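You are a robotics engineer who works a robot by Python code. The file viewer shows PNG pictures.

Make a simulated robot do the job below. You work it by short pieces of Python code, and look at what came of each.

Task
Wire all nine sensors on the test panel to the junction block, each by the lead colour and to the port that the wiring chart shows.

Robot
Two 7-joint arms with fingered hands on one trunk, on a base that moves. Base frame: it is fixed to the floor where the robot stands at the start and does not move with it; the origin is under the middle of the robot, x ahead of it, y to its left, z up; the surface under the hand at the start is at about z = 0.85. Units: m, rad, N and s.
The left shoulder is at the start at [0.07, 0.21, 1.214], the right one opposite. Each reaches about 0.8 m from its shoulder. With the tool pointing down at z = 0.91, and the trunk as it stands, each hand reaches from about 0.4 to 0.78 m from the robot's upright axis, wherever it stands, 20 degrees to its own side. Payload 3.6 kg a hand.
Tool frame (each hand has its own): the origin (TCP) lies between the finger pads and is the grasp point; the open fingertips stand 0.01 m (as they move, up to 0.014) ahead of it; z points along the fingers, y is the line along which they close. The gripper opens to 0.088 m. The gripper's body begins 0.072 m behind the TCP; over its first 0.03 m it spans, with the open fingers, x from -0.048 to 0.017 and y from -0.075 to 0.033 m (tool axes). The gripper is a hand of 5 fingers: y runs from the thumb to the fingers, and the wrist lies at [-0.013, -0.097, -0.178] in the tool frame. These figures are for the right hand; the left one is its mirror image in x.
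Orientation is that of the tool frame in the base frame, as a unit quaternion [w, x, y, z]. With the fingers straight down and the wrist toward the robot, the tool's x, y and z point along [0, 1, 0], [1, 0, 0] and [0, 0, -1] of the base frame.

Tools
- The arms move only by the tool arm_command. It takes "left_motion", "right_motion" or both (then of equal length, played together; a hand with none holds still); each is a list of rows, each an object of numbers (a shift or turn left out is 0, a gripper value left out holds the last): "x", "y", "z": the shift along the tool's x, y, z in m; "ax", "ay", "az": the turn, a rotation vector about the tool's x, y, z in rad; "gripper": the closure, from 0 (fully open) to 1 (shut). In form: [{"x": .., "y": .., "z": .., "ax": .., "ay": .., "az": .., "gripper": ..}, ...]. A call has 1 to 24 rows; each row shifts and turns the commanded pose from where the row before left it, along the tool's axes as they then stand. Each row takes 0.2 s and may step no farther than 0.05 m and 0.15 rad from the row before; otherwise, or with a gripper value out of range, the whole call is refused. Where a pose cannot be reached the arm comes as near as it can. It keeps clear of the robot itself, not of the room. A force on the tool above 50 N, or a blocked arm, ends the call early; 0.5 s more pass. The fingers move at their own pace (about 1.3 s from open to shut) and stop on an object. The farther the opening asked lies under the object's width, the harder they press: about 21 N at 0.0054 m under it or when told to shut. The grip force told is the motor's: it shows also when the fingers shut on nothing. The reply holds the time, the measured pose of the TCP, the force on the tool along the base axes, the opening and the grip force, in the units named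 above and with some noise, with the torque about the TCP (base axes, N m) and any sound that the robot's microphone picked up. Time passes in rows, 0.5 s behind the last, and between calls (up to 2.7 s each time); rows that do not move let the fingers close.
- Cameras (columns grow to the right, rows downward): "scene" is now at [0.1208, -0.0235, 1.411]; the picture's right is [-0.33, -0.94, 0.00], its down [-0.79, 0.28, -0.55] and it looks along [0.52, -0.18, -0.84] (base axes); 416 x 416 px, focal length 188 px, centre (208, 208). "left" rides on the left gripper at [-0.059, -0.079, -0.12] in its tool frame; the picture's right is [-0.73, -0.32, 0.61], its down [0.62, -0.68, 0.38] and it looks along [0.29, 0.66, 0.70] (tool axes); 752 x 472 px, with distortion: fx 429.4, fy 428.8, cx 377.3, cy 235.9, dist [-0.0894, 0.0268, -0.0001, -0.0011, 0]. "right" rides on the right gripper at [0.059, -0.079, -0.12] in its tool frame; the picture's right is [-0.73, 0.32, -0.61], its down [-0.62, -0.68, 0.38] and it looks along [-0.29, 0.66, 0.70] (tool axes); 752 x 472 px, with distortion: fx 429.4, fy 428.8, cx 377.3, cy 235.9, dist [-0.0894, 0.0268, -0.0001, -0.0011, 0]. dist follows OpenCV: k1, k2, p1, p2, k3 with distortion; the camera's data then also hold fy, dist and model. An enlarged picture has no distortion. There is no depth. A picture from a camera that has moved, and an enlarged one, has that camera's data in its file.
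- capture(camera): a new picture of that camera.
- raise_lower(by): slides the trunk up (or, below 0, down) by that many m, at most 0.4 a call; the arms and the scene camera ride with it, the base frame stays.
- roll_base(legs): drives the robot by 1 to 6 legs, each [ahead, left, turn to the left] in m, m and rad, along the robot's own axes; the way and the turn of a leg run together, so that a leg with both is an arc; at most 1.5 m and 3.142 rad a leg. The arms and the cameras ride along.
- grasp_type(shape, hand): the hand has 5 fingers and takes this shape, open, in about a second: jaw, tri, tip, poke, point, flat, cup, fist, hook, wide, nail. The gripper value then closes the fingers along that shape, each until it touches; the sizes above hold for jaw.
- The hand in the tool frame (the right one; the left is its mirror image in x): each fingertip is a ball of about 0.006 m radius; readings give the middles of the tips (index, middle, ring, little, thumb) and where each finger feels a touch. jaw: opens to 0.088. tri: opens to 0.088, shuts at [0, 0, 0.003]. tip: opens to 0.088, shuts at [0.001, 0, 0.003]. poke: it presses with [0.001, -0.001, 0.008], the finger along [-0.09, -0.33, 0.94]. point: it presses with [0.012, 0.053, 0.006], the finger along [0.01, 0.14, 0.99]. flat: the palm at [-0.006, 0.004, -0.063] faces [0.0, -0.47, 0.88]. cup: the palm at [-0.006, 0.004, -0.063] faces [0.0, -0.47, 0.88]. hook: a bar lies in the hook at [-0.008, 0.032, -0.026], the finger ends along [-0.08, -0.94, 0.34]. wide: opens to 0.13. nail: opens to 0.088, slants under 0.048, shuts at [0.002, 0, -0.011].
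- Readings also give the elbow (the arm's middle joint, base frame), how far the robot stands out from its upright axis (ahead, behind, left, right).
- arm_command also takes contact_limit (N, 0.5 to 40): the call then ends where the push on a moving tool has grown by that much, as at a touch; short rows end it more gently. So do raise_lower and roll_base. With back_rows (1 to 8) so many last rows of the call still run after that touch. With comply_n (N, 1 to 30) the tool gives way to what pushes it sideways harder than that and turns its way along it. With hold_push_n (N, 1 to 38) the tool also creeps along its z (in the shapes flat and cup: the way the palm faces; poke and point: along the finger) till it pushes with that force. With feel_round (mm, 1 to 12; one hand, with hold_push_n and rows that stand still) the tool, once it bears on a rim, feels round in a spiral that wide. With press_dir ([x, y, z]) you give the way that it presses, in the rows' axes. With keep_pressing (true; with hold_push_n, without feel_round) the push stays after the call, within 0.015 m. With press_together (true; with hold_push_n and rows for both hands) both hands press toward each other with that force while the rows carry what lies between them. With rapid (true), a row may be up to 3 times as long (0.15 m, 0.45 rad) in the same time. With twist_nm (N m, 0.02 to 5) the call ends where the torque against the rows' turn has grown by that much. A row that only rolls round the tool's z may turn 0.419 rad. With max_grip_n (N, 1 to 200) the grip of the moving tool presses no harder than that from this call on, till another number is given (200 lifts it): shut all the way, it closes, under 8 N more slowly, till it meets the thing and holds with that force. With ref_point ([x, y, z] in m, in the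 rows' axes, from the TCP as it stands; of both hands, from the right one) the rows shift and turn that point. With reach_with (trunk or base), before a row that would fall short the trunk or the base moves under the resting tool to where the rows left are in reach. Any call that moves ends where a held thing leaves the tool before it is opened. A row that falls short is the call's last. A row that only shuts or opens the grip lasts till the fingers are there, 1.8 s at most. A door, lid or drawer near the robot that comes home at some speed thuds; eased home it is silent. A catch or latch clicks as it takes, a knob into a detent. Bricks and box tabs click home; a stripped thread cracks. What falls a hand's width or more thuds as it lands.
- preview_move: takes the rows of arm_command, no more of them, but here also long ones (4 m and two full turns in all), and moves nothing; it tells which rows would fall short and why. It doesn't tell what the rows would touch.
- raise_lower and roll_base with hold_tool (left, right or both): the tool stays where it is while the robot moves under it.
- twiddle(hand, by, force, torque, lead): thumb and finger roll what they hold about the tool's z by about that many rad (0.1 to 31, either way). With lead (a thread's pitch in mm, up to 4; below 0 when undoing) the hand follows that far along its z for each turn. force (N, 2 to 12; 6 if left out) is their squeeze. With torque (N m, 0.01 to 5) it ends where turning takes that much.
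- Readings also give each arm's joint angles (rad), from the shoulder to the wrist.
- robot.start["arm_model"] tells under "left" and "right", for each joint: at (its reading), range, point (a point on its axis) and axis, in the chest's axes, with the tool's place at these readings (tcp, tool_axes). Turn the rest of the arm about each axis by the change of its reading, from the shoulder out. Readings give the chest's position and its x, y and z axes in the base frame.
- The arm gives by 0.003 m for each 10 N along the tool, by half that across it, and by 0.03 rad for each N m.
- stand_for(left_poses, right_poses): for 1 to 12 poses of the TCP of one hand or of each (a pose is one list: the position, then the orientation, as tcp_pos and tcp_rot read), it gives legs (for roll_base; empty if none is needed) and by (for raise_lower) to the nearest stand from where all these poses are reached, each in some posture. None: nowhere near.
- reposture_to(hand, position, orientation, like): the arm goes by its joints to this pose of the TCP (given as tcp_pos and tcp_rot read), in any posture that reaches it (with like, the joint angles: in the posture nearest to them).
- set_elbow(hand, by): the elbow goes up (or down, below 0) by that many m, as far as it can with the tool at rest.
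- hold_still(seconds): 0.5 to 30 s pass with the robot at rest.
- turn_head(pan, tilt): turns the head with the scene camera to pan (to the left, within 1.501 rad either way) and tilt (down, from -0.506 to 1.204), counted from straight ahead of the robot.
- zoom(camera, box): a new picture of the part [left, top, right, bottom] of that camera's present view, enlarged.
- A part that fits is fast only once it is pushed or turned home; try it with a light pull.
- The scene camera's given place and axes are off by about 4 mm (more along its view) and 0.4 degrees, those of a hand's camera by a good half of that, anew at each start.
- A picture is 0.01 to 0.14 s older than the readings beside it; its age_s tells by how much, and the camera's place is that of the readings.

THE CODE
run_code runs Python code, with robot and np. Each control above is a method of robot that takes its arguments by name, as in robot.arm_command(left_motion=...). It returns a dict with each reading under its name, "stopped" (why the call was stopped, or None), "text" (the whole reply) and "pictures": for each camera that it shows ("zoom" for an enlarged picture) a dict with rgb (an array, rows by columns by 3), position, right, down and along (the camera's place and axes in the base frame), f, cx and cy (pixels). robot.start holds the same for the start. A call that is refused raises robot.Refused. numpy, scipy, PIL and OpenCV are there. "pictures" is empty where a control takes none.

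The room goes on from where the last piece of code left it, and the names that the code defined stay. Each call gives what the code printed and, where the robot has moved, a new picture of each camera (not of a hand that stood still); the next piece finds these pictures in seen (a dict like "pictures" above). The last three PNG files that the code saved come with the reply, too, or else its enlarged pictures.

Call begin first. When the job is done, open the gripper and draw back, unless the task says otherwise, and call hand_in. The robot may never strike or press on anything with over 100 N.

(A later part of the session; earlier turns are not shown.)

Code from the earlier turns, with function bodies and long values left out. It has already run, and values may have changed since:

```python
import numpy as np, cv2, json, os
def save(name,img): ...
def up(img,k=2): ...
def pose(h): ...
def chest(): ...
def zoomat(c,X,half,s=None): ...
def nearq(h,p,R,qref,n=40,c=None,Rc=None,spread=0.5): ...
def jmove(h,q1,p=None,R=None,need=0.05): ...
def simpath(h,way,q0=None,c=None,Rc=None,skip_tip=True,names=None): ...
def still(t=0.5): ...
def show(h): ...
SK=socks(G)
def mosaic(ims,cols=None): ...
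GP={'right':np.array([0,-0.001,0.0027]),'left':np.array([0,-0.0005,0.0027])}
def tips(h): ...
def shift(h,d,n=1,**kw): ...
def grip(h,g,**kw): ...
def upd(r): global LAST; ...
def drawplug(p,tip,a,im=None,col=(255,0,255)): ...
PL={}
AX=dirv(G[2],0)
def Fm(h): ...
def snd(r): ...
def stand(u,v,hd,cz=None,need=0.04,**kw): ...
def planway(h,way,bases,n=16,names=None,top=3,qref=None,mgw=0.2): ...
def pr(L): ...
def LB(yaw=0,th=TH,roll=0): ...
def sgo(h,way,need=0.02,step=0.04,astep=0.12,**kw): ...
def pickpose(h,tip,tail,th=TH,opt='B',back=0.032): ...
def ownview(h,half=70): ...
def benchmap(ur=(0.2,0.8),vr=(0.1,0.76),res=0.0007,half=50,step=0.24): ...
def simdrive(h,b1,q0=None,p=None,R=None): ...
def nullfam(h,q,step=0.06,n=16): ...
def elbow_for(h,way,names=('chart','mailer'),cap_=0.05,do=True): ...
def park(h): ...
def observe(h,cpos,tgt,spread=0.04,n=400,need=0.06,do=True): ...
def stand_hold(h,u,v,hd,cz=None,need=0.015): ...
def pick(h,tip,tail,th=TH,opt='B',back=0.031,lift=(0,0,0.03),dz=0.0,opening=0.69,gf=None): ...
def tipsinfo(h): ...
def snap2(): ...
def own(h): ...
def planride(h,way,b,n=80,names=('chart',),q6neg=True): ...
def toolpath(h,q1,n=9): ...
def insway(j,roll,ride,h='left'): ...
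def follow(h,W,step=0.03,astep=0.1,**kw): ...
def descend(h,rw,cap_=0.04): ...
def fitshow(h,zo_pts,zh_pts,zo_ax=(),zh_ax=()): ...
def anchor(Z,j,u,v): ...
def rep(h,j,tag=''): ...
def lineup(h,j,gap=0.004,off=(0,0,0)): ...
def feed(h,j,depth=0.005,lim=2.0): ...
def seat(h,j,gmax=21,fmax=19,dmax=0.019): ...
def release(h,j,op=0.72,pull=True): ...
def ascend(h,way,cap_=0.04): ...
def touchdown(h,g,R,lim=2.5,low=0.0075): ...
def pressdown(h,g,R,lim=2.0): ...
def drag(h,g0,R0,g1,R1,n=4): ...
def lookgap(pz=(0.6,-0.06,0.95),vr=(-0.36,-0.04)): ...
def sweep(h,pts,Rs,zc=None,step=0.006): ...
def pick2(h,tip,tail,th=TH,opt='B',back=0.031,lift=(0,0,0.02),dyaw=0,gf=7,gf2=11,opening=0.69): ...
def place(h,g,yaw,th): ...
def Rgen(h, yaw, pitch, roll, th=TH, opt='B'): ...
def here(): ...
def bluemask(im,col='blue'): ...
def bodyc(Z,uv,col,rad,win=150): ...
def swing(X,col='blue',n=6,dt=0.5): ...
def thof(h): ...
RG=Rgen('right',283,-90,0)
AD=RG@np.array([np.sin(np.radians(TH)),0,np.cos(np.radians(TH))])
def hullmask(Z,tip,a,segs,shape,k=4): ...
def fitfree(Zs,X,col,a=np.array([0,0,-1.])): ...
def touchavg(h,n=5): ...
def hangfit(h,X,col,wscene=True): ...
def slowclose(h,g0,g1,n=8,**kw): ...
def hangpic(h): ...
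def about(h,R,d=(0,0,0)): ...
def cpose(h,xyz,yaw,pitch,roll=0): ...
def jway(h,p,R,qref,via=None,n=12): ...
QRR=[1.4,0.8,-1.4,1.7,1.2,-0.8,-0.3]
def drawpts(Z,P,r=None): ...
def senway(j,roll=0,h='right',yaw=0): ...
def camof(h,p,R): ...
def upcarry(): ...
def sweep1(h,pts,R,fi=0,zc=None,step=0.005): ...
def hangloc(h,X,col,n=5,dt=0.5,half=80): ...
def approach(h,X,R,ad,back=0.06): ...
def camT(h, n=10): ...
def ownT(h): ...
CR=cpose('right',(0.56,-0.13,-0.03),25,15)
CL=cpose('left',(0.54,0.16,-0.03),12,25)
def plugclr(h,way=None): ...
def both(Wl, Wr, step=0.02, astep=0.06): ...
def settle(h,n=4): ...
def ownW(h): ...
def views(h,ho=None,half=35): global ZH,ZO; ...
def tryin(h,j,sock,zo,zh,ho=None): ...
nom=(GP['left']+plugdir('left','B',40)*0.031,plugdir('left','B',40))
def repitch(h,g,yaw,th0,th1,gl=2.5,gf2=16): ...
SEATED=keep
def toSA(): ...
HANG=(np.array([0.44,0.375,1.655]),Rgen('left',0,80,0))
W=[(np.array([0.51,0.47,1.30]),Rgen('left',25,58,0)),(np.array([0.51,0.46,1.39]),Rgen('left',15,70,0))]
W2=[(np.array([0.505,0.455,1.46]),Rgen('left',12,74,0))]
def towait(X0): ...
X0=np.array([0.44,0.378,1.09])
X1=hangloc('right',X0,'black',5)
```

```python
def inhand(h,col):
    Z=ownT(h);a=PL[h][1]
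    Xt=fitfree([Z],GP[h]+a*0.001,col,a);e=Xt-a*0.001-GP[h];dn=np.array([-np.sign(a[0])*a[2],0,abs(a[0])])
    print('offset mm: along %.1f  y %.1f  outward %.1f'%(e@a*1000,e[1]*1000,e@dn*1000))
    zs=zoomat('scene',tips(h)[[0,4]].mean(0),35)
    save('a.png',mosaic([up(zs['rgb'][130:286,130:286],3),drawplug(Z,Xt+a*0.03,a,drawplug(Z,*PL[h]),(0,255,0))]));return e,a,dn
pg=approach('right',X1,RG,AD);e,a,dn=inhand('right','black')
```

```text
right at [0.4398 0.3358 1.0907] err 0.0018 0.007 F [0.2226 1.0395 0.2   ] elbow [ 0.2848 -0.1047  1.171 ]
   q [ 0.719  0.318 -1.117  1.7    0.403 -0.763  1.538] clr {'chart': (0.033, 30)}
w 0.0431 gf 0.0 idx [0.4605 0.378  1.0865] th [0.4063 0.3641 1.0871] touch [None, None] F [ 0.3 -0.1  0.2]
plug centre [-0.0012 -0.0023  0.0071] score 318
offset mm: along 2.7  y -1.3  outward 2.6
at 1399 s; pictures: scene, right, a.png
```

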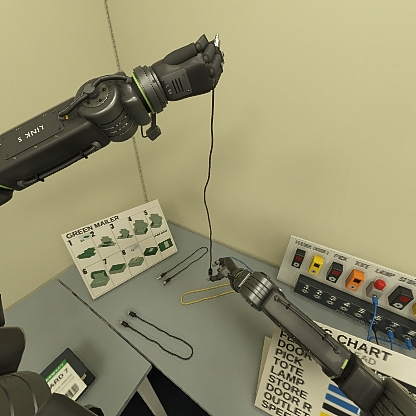

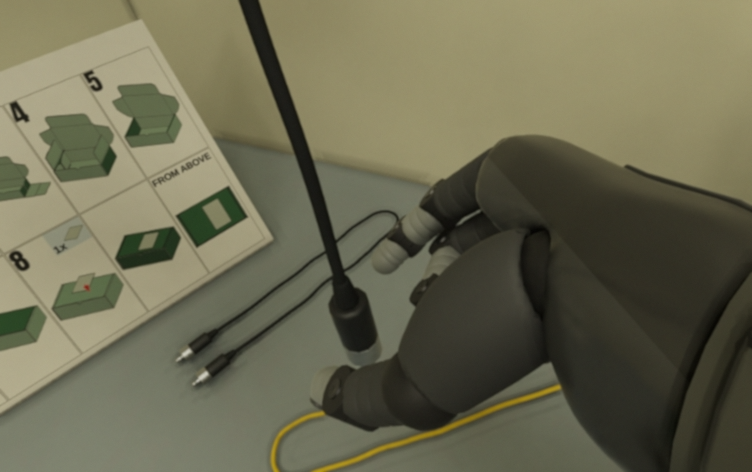

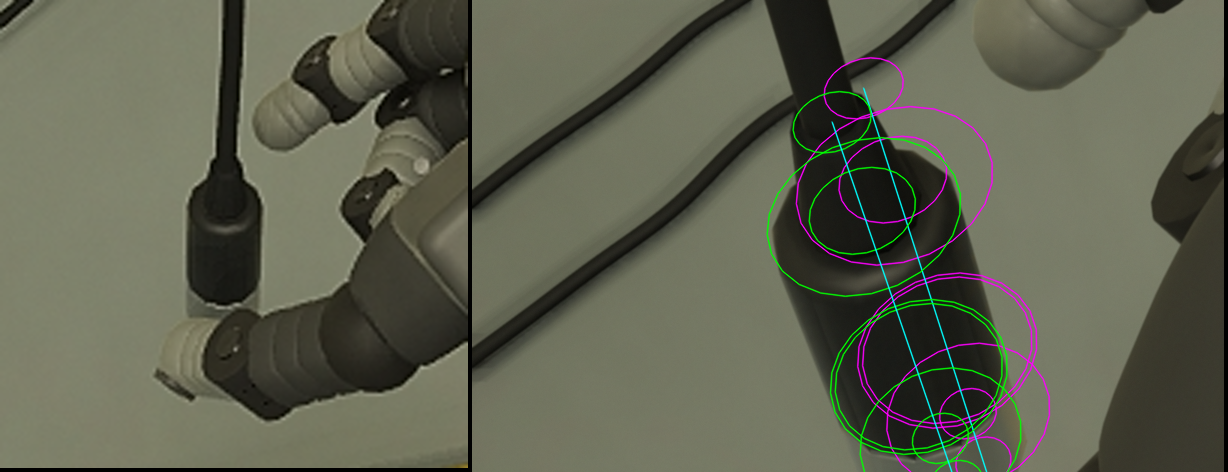

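```python
def catch(h,d,gf=10):
    d=np.array(d,float)/2;row=dict(x=float(d[0]),y=float(d[1]),z=float(d[2]))
    upd(robot.arm_command(**{h+'_motion':[row,row]+[{'gripper':float(g)} for g in np.linspace(0.55,0.73,6)]}));still(1)
    Z0=ownT(h)
    upd(robot.arm_command(**{h+'_motion':[{'gripper':1.0},{},{},{}]},max_grip_n=gf));still();tipsinfo('right');tipsinfo('left')
    Z=ownT(h);save('a.png',mosaic([drawplug(Z0,*PL[h]),drawplug(Z,*PL[h])]))
catch('right',np.array([0,-0.0022,0])+dn*0.0005+a*0.0005)
```

```text
w 0.0047 gf 9.8 idx [0.4386 0.3754 1.0899] th [0.4209 0.3673 1.0881] touch [array([0.4351, 0.3756, 1.0884]), array([0.4233, 0.3716, 1.0882])] F [-0.1 -0.2 -0. ]
w 0.0050 gf 8.6 idx [0.4447 0.3692 1.6553] th [0.443  0.3893 1.6549] touch [array([0.4443, 0.3726, 1.6549]), array([0.4435, 0.3864, 1.654 ])] F [ 0.3 -0.2 -0.3]
at 1404 s; pictures: scene, right, a.png
```

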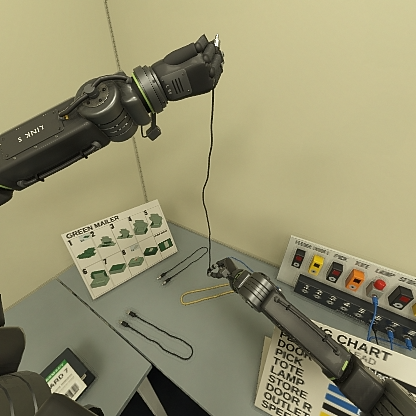

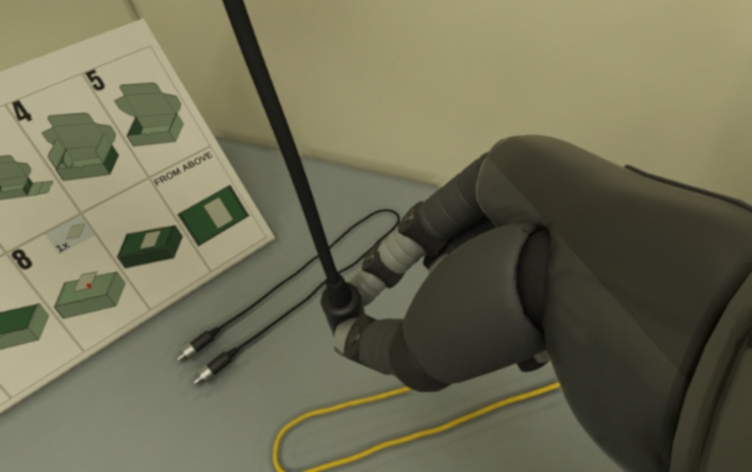

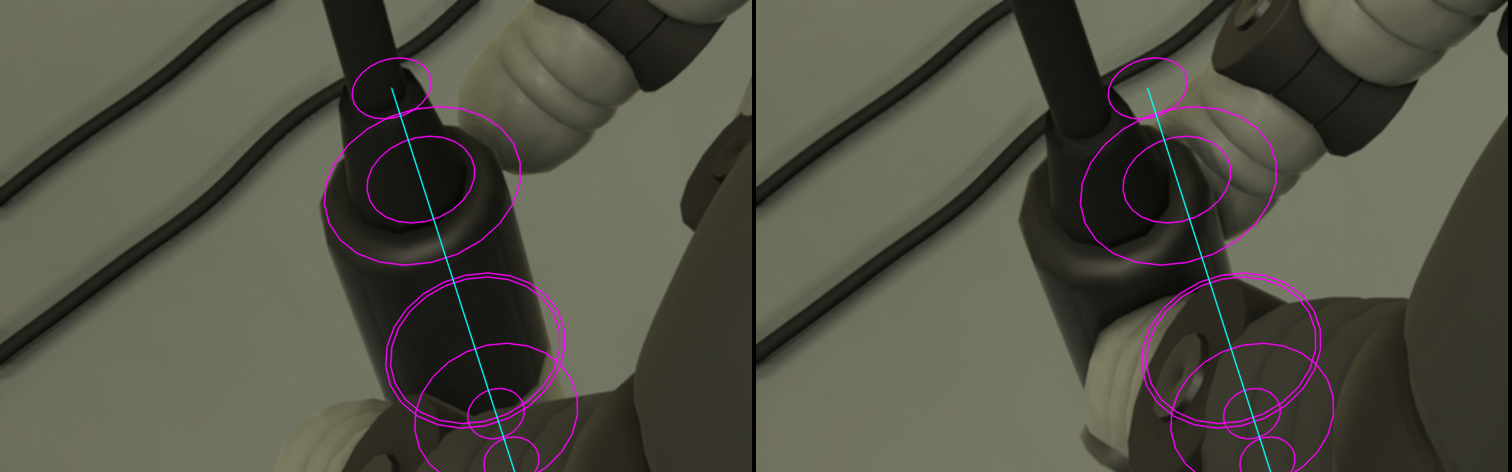

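```python
slowclose('right',0.86,0.6,n=10);still(12)
for i in range(3):
    e,a,dn=inhand('right','black');still(0.7)
tipsinfo('left')
```

```text
plug centre [-0.0009  0.0006  0.007 ] score 316
offset mm: along 2.4  y 1.6  outward 2.7
plug centre [-0.0011  0.0009  0.0075] score 309
offset mm: along 3.0  y 1.9  outward 2.9
plug centre [-0.0012  0.001   0.0076] score 305
offset mm: along 3.0  y 2.0  outward 3.0
w 0.0058 gf 9.3 idx [0.444  0.368  1.6554] th [0.4425 0.39   1.6554] touch [array([0.4448, 0.3721, 1.6552]), array([0.4431, 0.3853, 1.655 ])] F [ 0.2 -0.1 -0.4]
at 1428 s; pictures: scene, right, a.png
```

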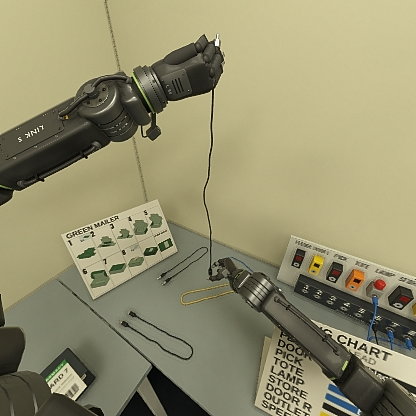

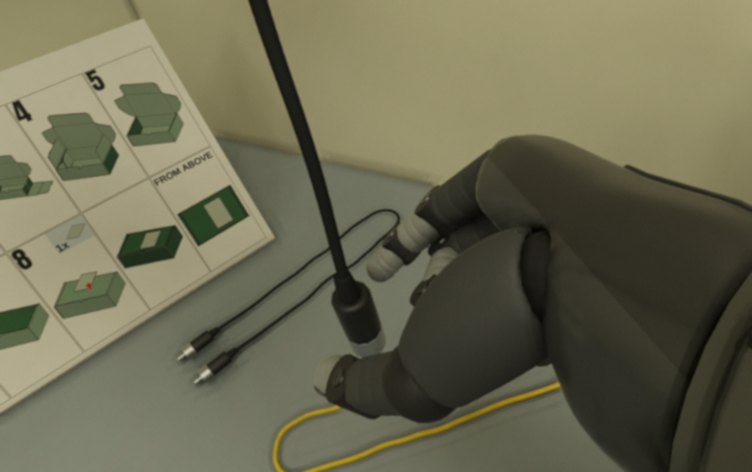

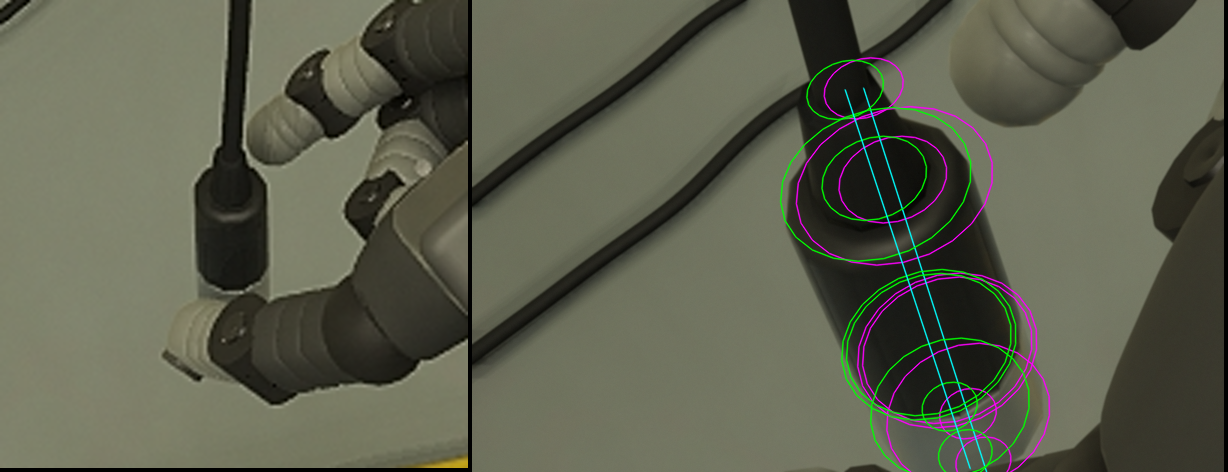

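```python
def catch(h,d,gf=10,g0=0.55):
    d=np.array(d,float)/2;row=dict(x=float(d[0]),y=float(d[1]),z=float(d[2]))
    upd(robot.arm_command(**{h+'_motion':[row,row]+[{'gripper':float(g)} for g in np.linspace(g0,0.73,6)]}));still(1)
    Z0=ownT(h)
    upd(robot.arm_command(**{h+'_motion':[{'gripper':1.0},{},{},{}]},max_grip_n=gf));still();tipsinfo('right');tipsinfo('left')
    Z=ownT(h);save('a.png',mosaic([drawplug(Z0,*PL[h]),drawplug(Z,*PL[h])]))
catch('right',np.array([0,0.002,0])+dn*0.0011,g0=0.62)
```

```text
w 0.0072 gf 9.9 idx [0.4413 0.3767 1.087 ] th [0.4219 0.3695 1.0871] touch [array([0.4384, 0.3757, 1.0872]), array([0.4255, 0.3713, 1.0875])] F [ 0.1 -0.   0.1]
w 0.0050 gf 8.1 idx [0.4443 0.3682 1.656 ] th [0.4448 0.3895 1.6538] touch [array([0.4442, 0.3718, 1.6561]), array([0.4436, 0.386 , 1.6536])] F [-0.3 -0.1 -0.7]
at 1434 s; pictures: scene, right, a.png
```

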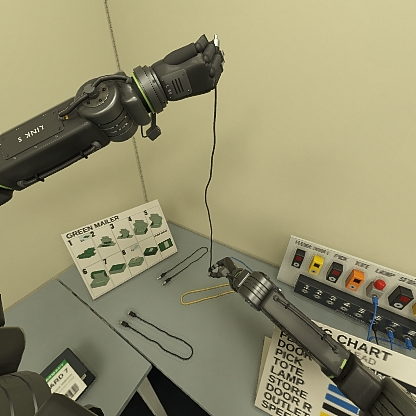

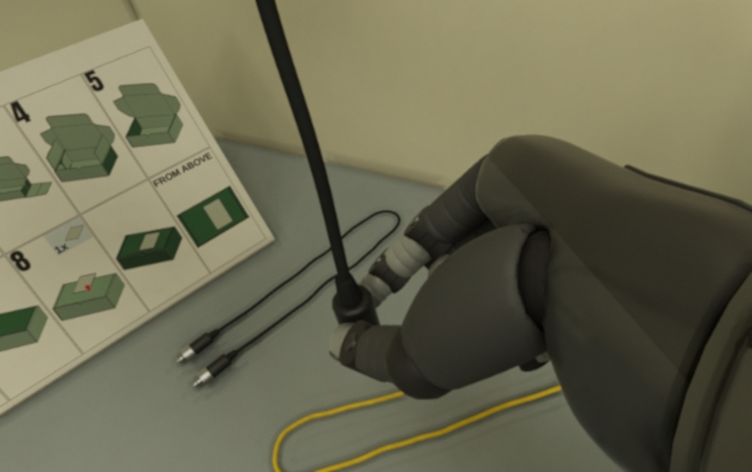

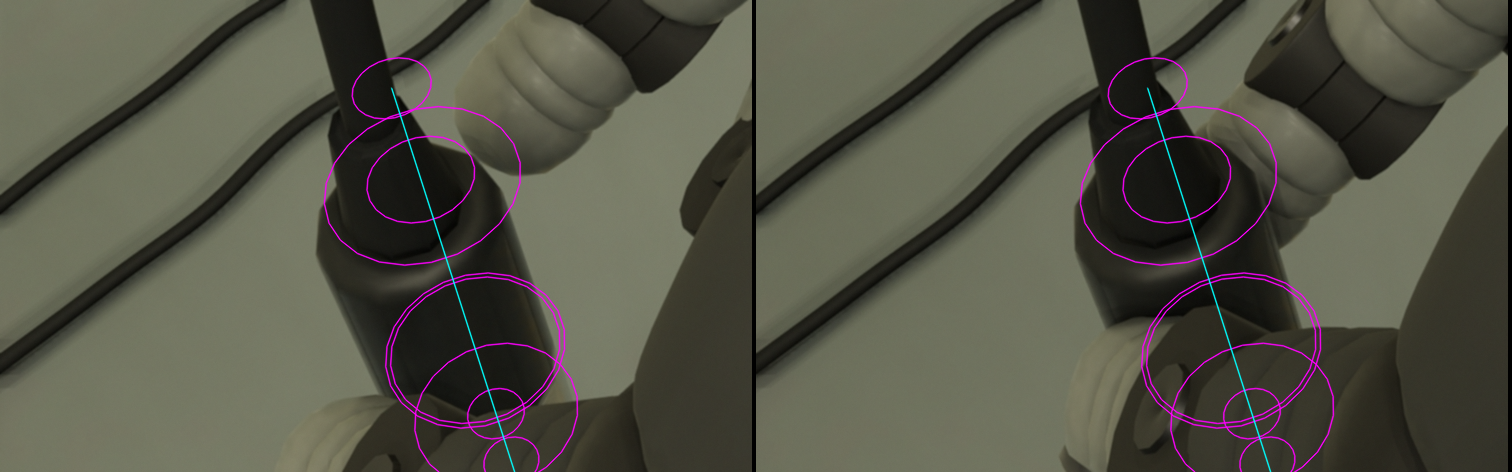

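```python
def tocarry():
    global CR,CL
    sgo('left',[(np.array([0.44,0.43,1.52]),Rgen('left',3,66,0))],step=0.02,astep=0.05)
    p,R=pose('right');sgo('right',[(p-AD*0.05+[0,0,0.10],R)],step=0.015)
    CR=cpose('right',(0.55,-0.13,0.0),25,28);CL=cpose('left',(0.54,0.15,0.01),12,42)
    W,s,dist=jway('right',*CR,QRR);assert s['err']<0.003 and dist.max()<0.45
    follow('right',W,step=0.02,astep=0.06)
    W2,s,dist=jway('left',*CL,[1.4,1.05,-1.2,2.25,0.5,-0.8,-0.2]);assert s['err']<0.003 and s['q'][5]<0
    follow('left',W2,step=0.02,astep=0.06);tipsinfo('left');tipsinfo('right')
    save('a.png',mosaic([drawplug(ownT('left'),*nom),drawplug(ownT('right'),*PL['right'])]))
tocarry()
def standsearch(jp,js,bases,rollL=-22,rollR=-10):
    out=[]
    for b in bases:
        Ll=planway('left',insway(jp,rollL,(np.array([0.61,SK[jp][1]+0.07,1.08]),LB(-10,40,-12))),[b]*2,n=12,names=['chart'],top=2,qref=np.array([0.9,0.75,-1.75,1.7,-0.8,-0.55,1.3]),mgw=0.08)
        Lr=planway('right',senway(js,rollR),[b]*2,n=12,names=['chart'],top=2,qref=np.array([1.0,0.45,-1.2,1.6,1.1,-0.9,-1.3]),mgw=0.08)
        Ll=[l for l in Ll if abs(l['q'][4])<1.7];Lr=[l for l in Lr if l['q'][5]<0]
        print(b,'L',(Ll[0]['d'],Ll[0]['mg'],np.round(Ll[0]['q'],1)) if Ll else None,'R',(Lr[0]['d'],Lr[0]['mg'],np.round(Lr[0]['q'],1)) if Lr else None)
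standsearch(13,2,[(0.115,v,hd,1.335) for v in(-0.04,0.03,0.1) for hd in(-25,-15,-5)])
```

```text
left at [0.4382 0.4295 1.5198] err 0.0019 0.004 F [-0.1649 -0.3207 -0.3   ] elbow [0.0028 0.6416 1.4087]
   q [ 1.855  1.388 -1.529  2.129 -0.246  0.051  0.304] clr {}
right at [0.4451 0.3199 1.1897] err 0.0023 0.000 F [ 0.3891 -0.699   0.5   ] elbow [ 0.319  -0.115   1.2107]
   q [ 0.885  0.372 -1.056  1.881  0.571 -0.984  1.569] clr {}
right q1 [ 1.205   1.0059 -0.8487  1.9066  1.9174 -0.8067 -1.711 ] sim {'err': np.float64(0.0001), 'mg': 0.45, 'cl': {}, 'q': array([ 1.2704,  1.0335, -0.9377,  1.9069,  1.9641, -0.7637, -1.7341]), 'mincl': 0.103} score 0.101 hands 0.35..0.37 zmin 1.19
right at [0.5232 0.0988 1.3815] err 0.0020
   q [ 1.244  1.038 -0.915  1.929  1.951 -0.757 -1.723] clr {}
left q1 [ 1.4184  1.099  -1.2242  2.3453  0.4315 -0.8578 -0.2834] sim {'err': np.float64(0.0001), 'mg': 0.17, 'cl': {}, 'q': array([ 1.9733,  1.1087, -1.8416,  2.3454,  0.2952, -0.7651,  0.0496]), 'mincl': 0.299} score 0.201 hands 0.28..0.36 zmin 1.39
left at [0.4581 0.3723 1.3927] err 0.0004
   q [ 2.035  1.114 -1.916  2.363  0.257 -0.756  0.099] clr {}
w 0.0042 gf 8.5 idx [0.4652 0.3663 1.3903] th [0.4551 0.3836 1.3899] touch [array([0.463 , 0.3695, 1.3904]), array([0.4575, 0.3809, 1.3895])] F [-0.3 -0.1 -0.7]
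w 0.0081 gf 9.6 idx [0.5219 0.1087 1.3809] th [0.5328 0.0914 1.3818] touch [array([0.5231, 0.1058, 1.3813]), array([0.5305, 0.0944, 1.382 ])] F [ 0.1 -0.   0.1]
(0.115, -0.04, -25, 1.335) L (0.048, 0.05, array([ 1. ,  0.8, -2. ,  1.7, -1. , -0.6,  1.6])) R (0.022, 0.16, array([ 1.4, -0.2, -1.9,  1.2,  1.1, -0.5, -0.5]))
(0.115, -0.04, -15, 1.335) L (0.048, 0.02, array([ 1.3,  0.5, -2.4,  1.5, -1. , -0.7,  1.9])) R (0.022, 0.36, array([ 1.5, -0. , -2. ,  1.4,  0.9, -0.5, -0.1]))
(0.115, -0.04, -5, 1.335) L (0.021, 0.16, array([ 1.1,  0.4, -2. ,  1.4, -1.1, -0.4,  1.8])) R (0.022, 0.33, array([ 1.2,  0.3, -1.5,  1.6,  0.7, -0.8, -0.4]))
(0.115, 0.03, -25, 1.335) L (0.044, 0.28, array([ 0.7,  0.7, -1.5,  1.6, -0.8, -0.4,  1.1])) R (0.017, 0.4, array([ 1.1,  0. , -1.4,  1.4,  0.9, -0.8, -0.9]))
(0.115, 0.03, -15, 1.335) L (0.038, 0.3, array([ 0.9,  0.4, -1.8,  1.4, -0.9, -0.4,  1.4])) R (0.022, 0.41, array([ 1.1,  0.2, -1.5,  1.6,  0.9, -0.8, -0.7]))
(0.115, 0.03, -5, 1.335) L (0.028, 0.17, array([ 1.1,  0.1, -2.1,  1.2, -1. , -0.5,  1.8])) R (0.022, 0.48, array([ 1.5,  0.4, -2. ,  1.7,  0.7, -0.5, -0.1]))
(0.115, 0.1, -25, 1.335) L (0.048, 0.39, array([ 0.8,  0.5, -1.5,  1.4, -0.7, -0.4,  1.1])) R (0.022, 0.58, array([ 1.2,  0.2, -1.6,  1.4,  1.2, -0.7, -1. ]))
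(0.115, 0.1, -15, 1.335) L (0.043, 0.26, array([ 1.1,  0.2, -2. ,  1.2, -0.8, -0.5,  1.6])) R (0.022, 0.46, array([ 1.1,  0.4, -1.4,  1.6,  1. , -0.8, -0.9]))
(0.115, 0.1, -5, 1.335) L (0.006, 0.4, array([ 0.8,  0. , -1.5,  1. , -0.8, -0.2,  1. ])) R (0.022, 0.03, array([ 1.8,  0.4, -2.5,  1.8,  0.2, -0.3,  0.7]))
at 1454 s; pictures: scene, right, left, a.png
```

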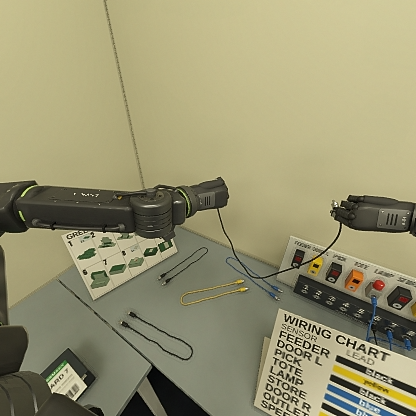

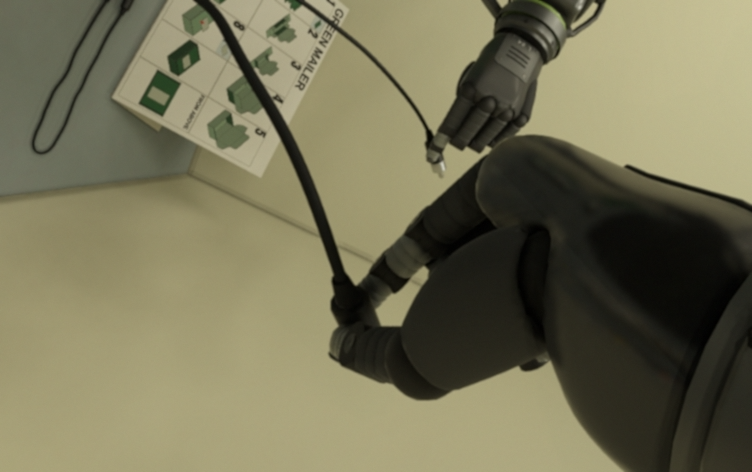

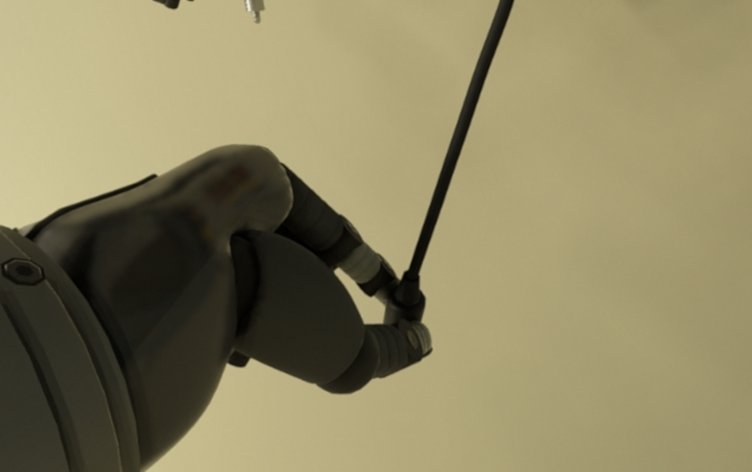

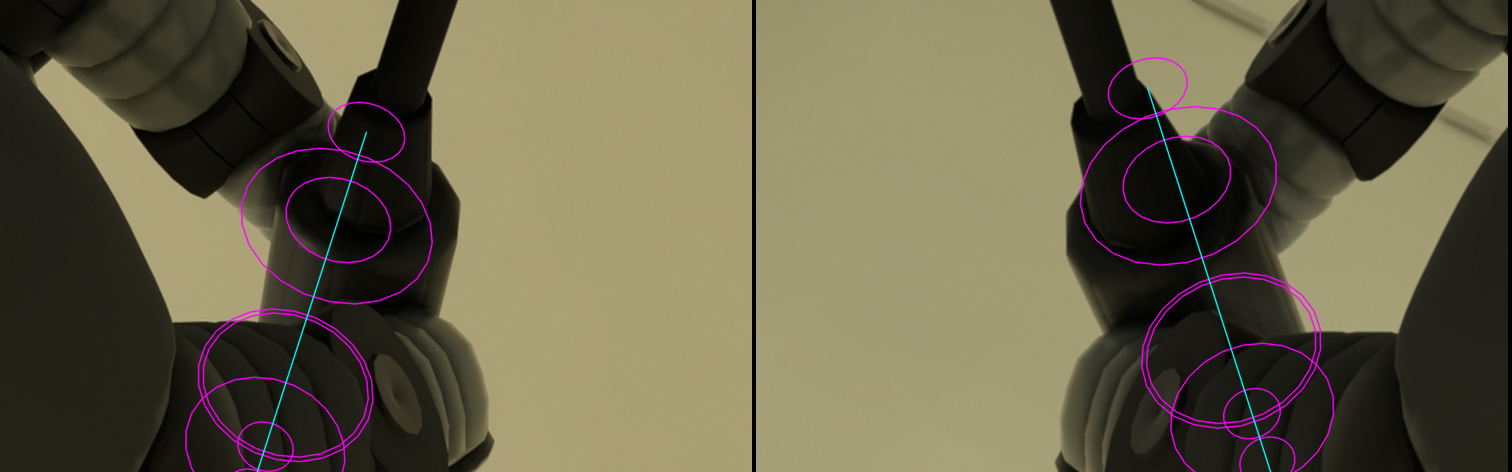

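```python
PL['left']=nom
stand(0.115,0.085,-25,None);upd(robot.turn_head(pan=0.15,tilt=0.7))
both([(np.array([0.665,0.0,1.39]),Rgen('left',0,42,0))],[(np.array([0.66,-0.23,1.38]),Rgen('right',0,32,0))])
upd(robot.raise_lower(by=float(1.335-chest()[0][2])));still(2);print(here())
both([(np.array([0.645,0.0,1.25]),Rgen('left',0,30,0))],[(np.array([0.645,-0.22,1.24]),Rgen('right',0,25,0))],step=0.015)
still(1);tipsinfo('left');tipsinfo('right')
```

```text
base [  0.1152   0.083  -24.7007] chest [0.1187 0.0807 1.3874]
stand [  0.1152   0.083  -24.7007] 1.3874 clear (0.085, 'wall')
left [0.6653 0.0011 1.3889]    q [ 2.011  0.977 -1.881  2.412  0.267 -1.152  0.19 ] clr {}
right [ 0.6595 -0.2307  1.3822]    q [ 1.309  0.728 -0.993  1.662  1.792 -0.71  -1.751] clr {}
(np.float64(0.115177349671013), np.float64(0.08299053031979735), np.float64(-24.700736962784294), np.float64(1.3342))
left [ 0.6451 -0.0001  1.2503]    q [ 1.868  0.962 -1.937  2.45   0.23  -1.176  0.321] clr {}
right [ 0.6444 -0.2204  1.241 ]    q [ 1.19   0.761 -1.07   1.721  1.742 -0.658 -1.721] clr {}
w 0.0043 gf 9.1 idx [ 0.6483 -0.0077  1.2467] th [0.6464 0.0125 1.2499] touch [array([ 0.6483, -0.0051,  1.2484]), array([0.6473, 0.0088, 1.2487])] F [ 0.1 -0.  -0.2]
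w 0.0087 gf 10.4 idx [ 0.6466 -0.2113  1.2365] th [ 0.6473 -0.2309  1.2416] touch [array([ 0.646 , -0.2141,  1.2381]), array([ 0.6464, -0.2266,  1.2398])] F [ 0.2  0.  -0.1]
at 1467 s; pictures: scene, right, left
```

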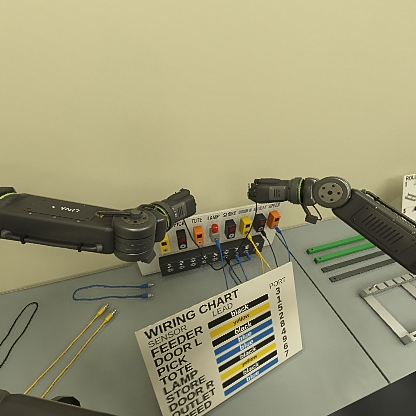

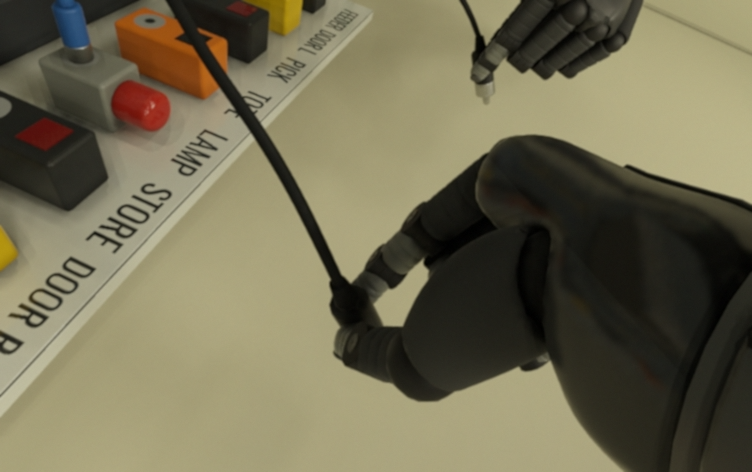

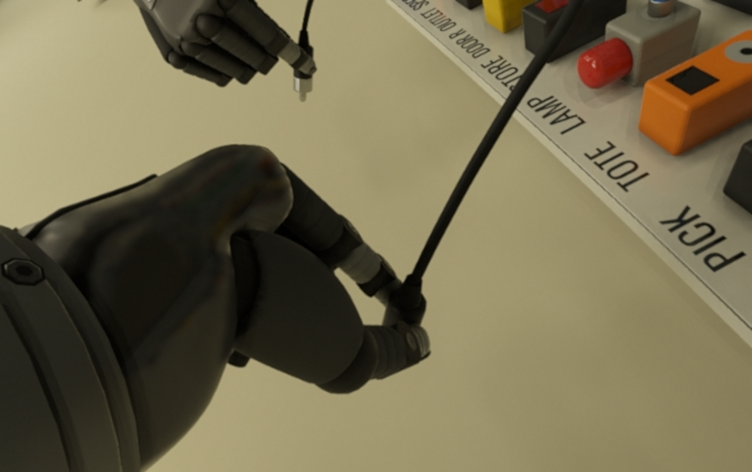

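```python
both([(np.array([0.625,-0.01,1.16]),Rgen('left',-3,10,-5))],[(np.array([0.615,-0.255,1.14]),Rgen('right',0,5,-5))],step=0.015)
def portway(j,roll=-22,dv=0.07):
    s=SK[j];R=LB(0,40,roll)
    return [(s-[0.021,0,-0.002],R),(s-[0.043,0,-0.002],R),(s+[-0.05,0.025,0.012],R),(s+[-0.05,dv,0.04],LB(-5,40,roll*0.8)),(np.array([0.618,s[1]+dv+0.02,1.06]),LB(-8,40,-12))]
way=portway(13);print(plugclr('left',way));rw=way[::-1]
for i in range(4):
    d,ok=elbow_for('left',rw[i:],cap_=0.04);assert ok and d>0.015
    sgo('left',[rw[i]],need=0.012,step=0.012,astep=0.05);still();tipsinfo('left')
views('left',half=38)
```

```text
left [ 0.6245 -0.0112  1.1604]    q [ 1.716  1.002 -1.958  2.37   0.283 -0.887  0.468] clr {}
right [ 0.6153 -0.2546  1.1388]    q [ 1.216  0.784 -1.225  1.625  1.751 -0.846 -1.658] clr {}
{14: (0.019, 0), 4: (0.02, 10)}
elbow: now d 0.053 mg 0.19 ok True; best dz 0.000 d 0.053 mg 0.19 ok True
left at [ 0.6184 -0.0305  1.0601] err 0.0022 0.008 F [-0.9034  0.1838 -0.2   ] elbow [0.5379 0.3819 1.2863]
   q [ 1.419  0.97  -1.934  2.168  0.01  -0.583  0.654] clr {'chart': (0.057, 31), 'sens': (0.049, 17)}
w 0.0046 gf 8.6 idx [ 0.6181 -0.0389  1.057 ] th [ 0.6201 -0.0183  1.0547] touch [array([ 0.6184, -0.0367,  1.0575]), array([ 0.6201, -0.0228,  1.0554])] F [-0.  -0.2 -0.2]
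elbow: now d 0.052 mg 0.42 ok True; best dz 0.000 d 0.052 mg 0.42 ok True
left at [ 0.622  -0.0539  0.9444] err 0.0012 0.004 F [-0.0973  0.1748 -0.3   ] elbow [0.5169 0.3511 1.1918]
   q [ 0.934  0.812 -1.703  1.833 -0.529 -0.508  0.972] clr {'chart': (0.064, 13), 'sens': (0.044, 24), 'block': (0.043, 17)}
w 0.0049 gf 8.4 idx [ 0.6219 -0.0627  0.9419] th [ 0.624  -0.0425  0.9381] touch [array([ 0.6218, -0.0597,  0.9409]), array([ 0.6242, -0.0466,  0.9382])] F [ 0.2  0.3 -0.2]
elbow: now d 0.052 mg 0.78 ok True; best dz 0.000 d 0.052 mg 0.78 ok True
left at [ 0.6215 -0.0984  0.9173] err 0.0015 0.003 F [-0.1162 -0.408   1.    ] elbow [0.5028 0.3105 1.1456]
   q [ 0.787  0.632 -1.59   1.655 -0.679 -0.574  1.075] clr {'bench': (0.055, 17), 'chart': (0.054, 12), 'plate': (0.061, 31), 'sens': (0.054, 24), 'block': (0.045, 17)}
w 0.0054 gf 8.8 idx [ 0.6223 -0.1071  0.9159] th [ 0.6226 -0.0872  0.9104] touch [array([ 0.6226, -0.1038,  0.9146]), array([ 0.623 , -0.0916,  0.9112])] F [-0.2 -0.2 -0.3]
elbow: now d 0.052 mg 0.88 ok True; best dz 0.000 d 0.052 mg 0.88 ok True
left at [ 0.6303 -0.1234  0.9056] err 0.0014 0.002 F [0.7089 0.1657 0.    ] elbow [0.5018 0.2843 1.137 ]
   q [ 0.801  0.546 -1.593  1.539 -0.691 -0.548  1.107] clr {'bench': (0.043, 17), 'chart': (0.053, 11), 'plate': (0.05, 31), 'sens': (0.054, 24), 'block': (0.034, 24)}
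w 0.0050 gf 7.8 idx [ 0.6311 -0.1321  0.9042] th [ 0.6307 -0.1128  0.8969] touch [array([ 0.6315, -0.1292,  0.9031]), array([ 0.6304, -0.1165,  0.899 ])] F [ 0.  -0.3 -0.4]
pred ZO tip [384.5721 242.8703] collar [361.3665 194.0007] ZH exit [1121.9915  131.3768] base [1093.9556  218.7236]
at 1481 s; pictures: scene, right, left, a.png
```

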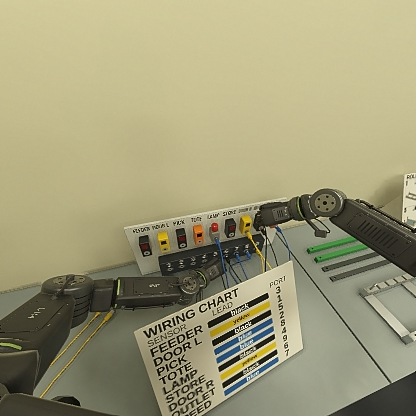

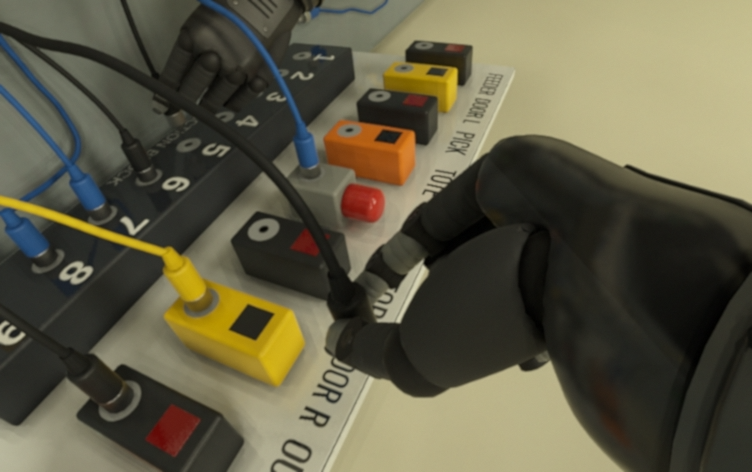

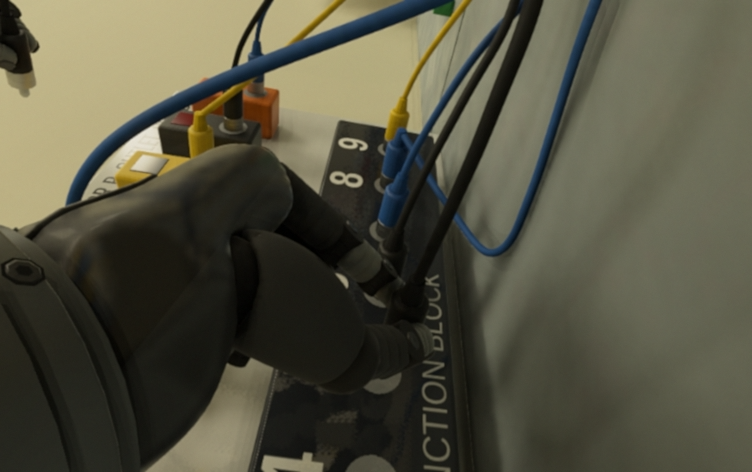

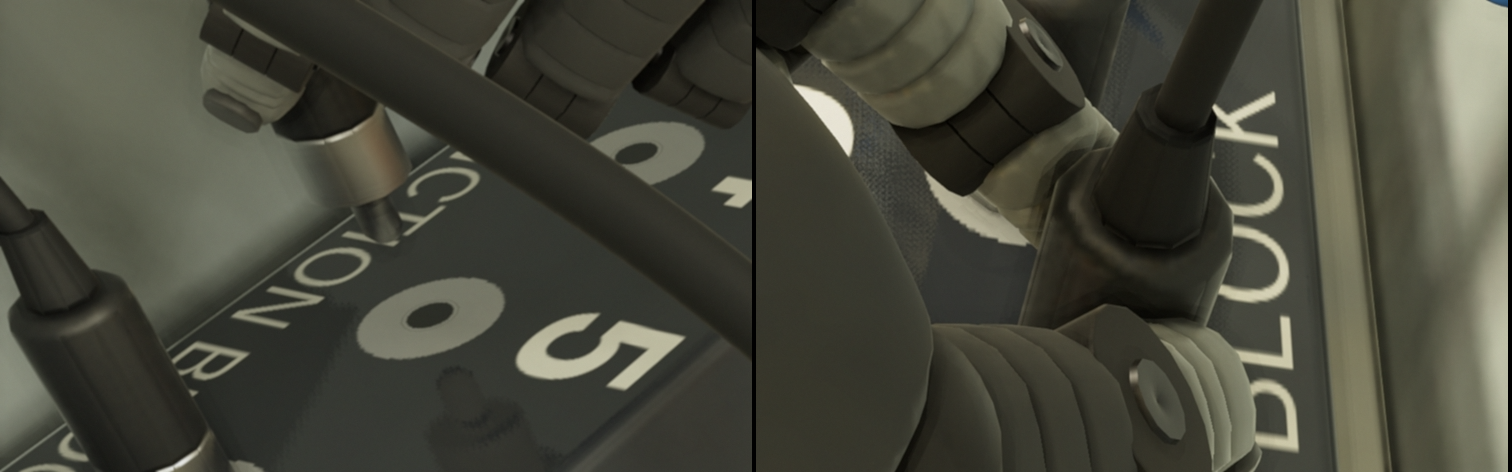

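```python
tryin('left',13,(430,315),[(384,227,0.0025),(361,178,0.010),(330,115,0.0195)],[(1177,113,0.051),(1146,213,0.041)])
```

```text
anchor px [2.0447 1.3291] mm [0.3202 0.2082]
tip [ 0.6617 -0.1212  0.9026] yaw 3.6 pitch 3.4 grip behind tip 0.0309 off [-0.      0.0008 -0.0003] cost 3.0 tool (array([ 0.0227, -0.0031,  0.0217]), array([ 0.8122, -0.0377,  0.5821]))
theta_eff 35.6, side -2.2
lined tip-sock [-3.4 -0.4 -0.5] yaw -0.0 pit -0.3 F [ 0.7 -0.2 -0. ] w 0.005 gf 8.7
STOPPED: stopped in row 10 (left hand): the force on the tool changed by as much as was asked; the commanded pose now lies on the row's line, as far along as the tool got
fed tip-sock [0.2 0.1 0.4] yaw -0.0 pit -0.3 F [-1.1 -0.7  0.4] w 0.0036 gf 8.4
at 1487 s; pictures: scene, left, a.png, b.png
```

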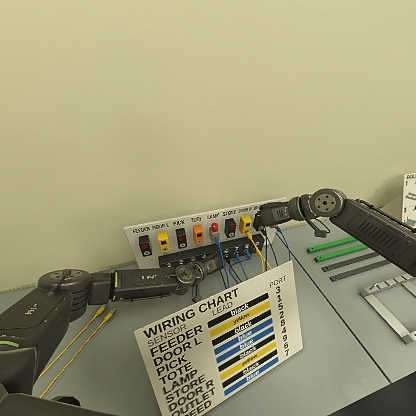

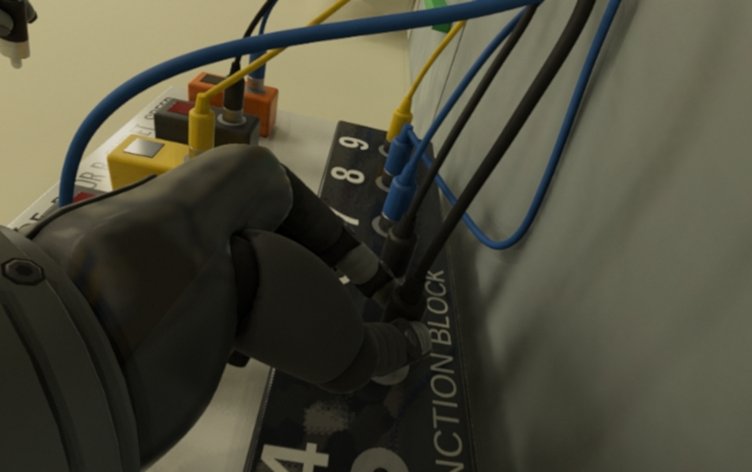

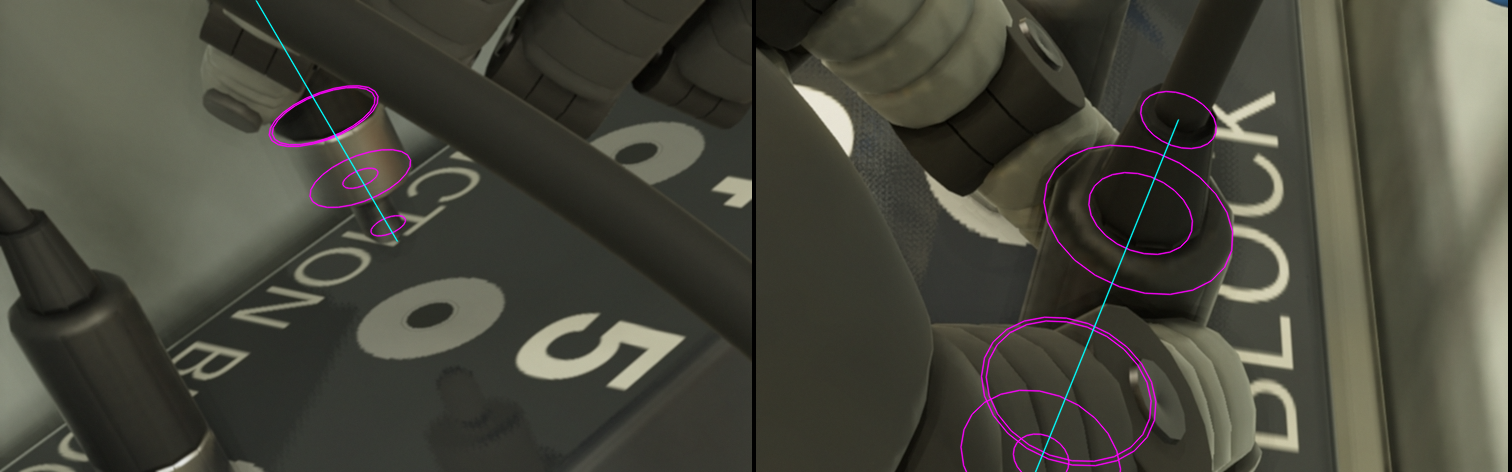

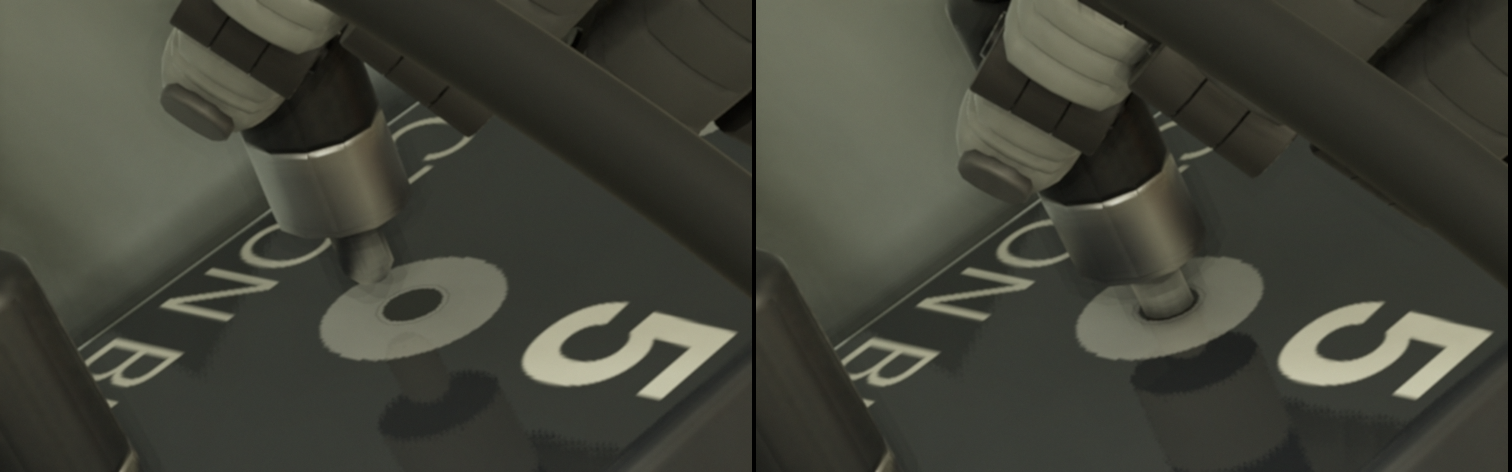

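```python
def pulltest(h,j):
    for k in range(6):
        f=Fm(h)@AX
        if f>1.8: break
        shift(h,-AX*min(0.004,max(0.001,(2.5-f)*0.0005)),n=3);still()
    rep(h,j,'pull');held=Fm(h)@AX>1.8;print('HOLDS' if held else 'DOES NOT HOLD')
    if not held: raise RuntimeError('no hold')
    shift(h,AX*0.001)
def portout(j,way,op=0.76):
    print(snd(grip('left',op)));p,R=pose('left')
    W=[(p+[-0.008,0.003,0.012],R),(p+[-0.026,0.008,0.028],R),(p+[-0.03,0.035,0.034],R)];print(plugclr('left',W))
    follow('left',W,step=0.007);ascend('left',way[3:])
ok=seat('left',13);print(ok);Z1=zoomat('right',SK[13]-AX*0.008,35)
if ok:
    pulltest('left',13);portout(13,way);SEATED[13]='black'
Z2=zoomat('right',SK[13]-AX*0.02,60);save('a.png',mosaic([Z1['rgb'],Z2['rgb']]));tipsinfo('right')
```

```text
[] tip-sock [ 2.4 -0.6 -0.9] yaw -0.0 pit -0.3 F [-3.3  0.2 -0.6] w 0.0049 gf 20.7
[] tip-sock [ 3.3 -1.9  0.2] yaw -0.0 pit -0.3 F [-4.1 -0.1 -0.1] w 0.0035 gf 20.8
[] tip-sock [ 4.4 -1.  -1.4] yaw -0.0 pit -0.3 F [-5.6 -0.2 -0.3] w 0.0035 gf 20.9
[] tip-sock [ 4.3 -1.1  0.3] yaw -0.1 pit -0.4 F [-7.8  0.4 -0. ] w 0.0035 gf 20.9
[] tip-sock [ 4.6 -1.2 -0.1] yaw -0.1 pit -0.4 F [-8.9  0.5 -0.3] w 0.0035 gf 21.2
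[] tip-sock [ 6.3 -1.2  0.5] yaw -0.0 pit -0.6 F [-10.    2.   -1.2] w 0.0039 gf 20.9
[] tip-sock [ 6.2 -1.1 -0.4] yaw -0.0 pit -0.6 F [-12.5   1.7  -0.3] w 0.0039 gf 20.9
['heard: snap'] tip-sock [ 9.7 -1.9  0.4] yaw -0.0 pit -0.6 F [-13.1   1.9  -0.9] w 0.0036 gf 21.0
True
pull tip-sock [ 6.7  0.2 -0.3] yaw 0.2 pit -0.4 F [ 2.5  1.6 -3.2] w 0.0033 gf 21.0
HOLDS
[]
{14: (0.028, 0), 4: (0.011, 10)}
left at [ 0.6182 -0.0884  0.9431] err 0.0003
   q [ 0.878  0.723 -1.627  1.763 -0.539 -0.499  1.035] clr {'chart': (0.06, 12), 'sens': (0.045, 24), 'block': (0.047, 17)}
elbow: now d 0.056 mg 0.36 ok True; best dz 0.000 d 0.056 mg 0.36 ok True
left at [ 0.6242 -0.0527  0.9447] err 0.0018 0.003 F [-0.3396 -0.4179  0.5   ] elbow [0.5163 0.3514 1.1911]
   q [ 0.929  0.815 -1.703  1.829 -0.548 -0.506  0.986] clr {'chart': (0.066, 13), 'sens': (0.042, 24), 'block': (0.041, 17)}
elbow: now d 0.056 mg 0.35 ok True; best dz 0.000 d 0.056 mg 0.35 ok True
left at [ 0.6179 -0.0318  1.0596] err 0.0010 0.007 F [-0.4764  0.6504 -0.2   ] elbow [0.5392 0.3803 1.287 ]
   q [ 1.426  0.967 -1.934  2.178  0.021 -0.599  0.651] clr {'chart': (0.056, 31), 'sens': (0.05, 17)}
w 0.0083 gf 10.3 idx [ 0.6168 -0.2458  1.1326] th [ 0.6168 -0.2655  1.1372] touch [array([ 0.6165, -0.2486,  1.1338]), array([ 0.6172, -0.2617,  1.1352])] F [ 0.1  0.  -0.2]
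at 1507 s; pictures: scene, left, a.png
```

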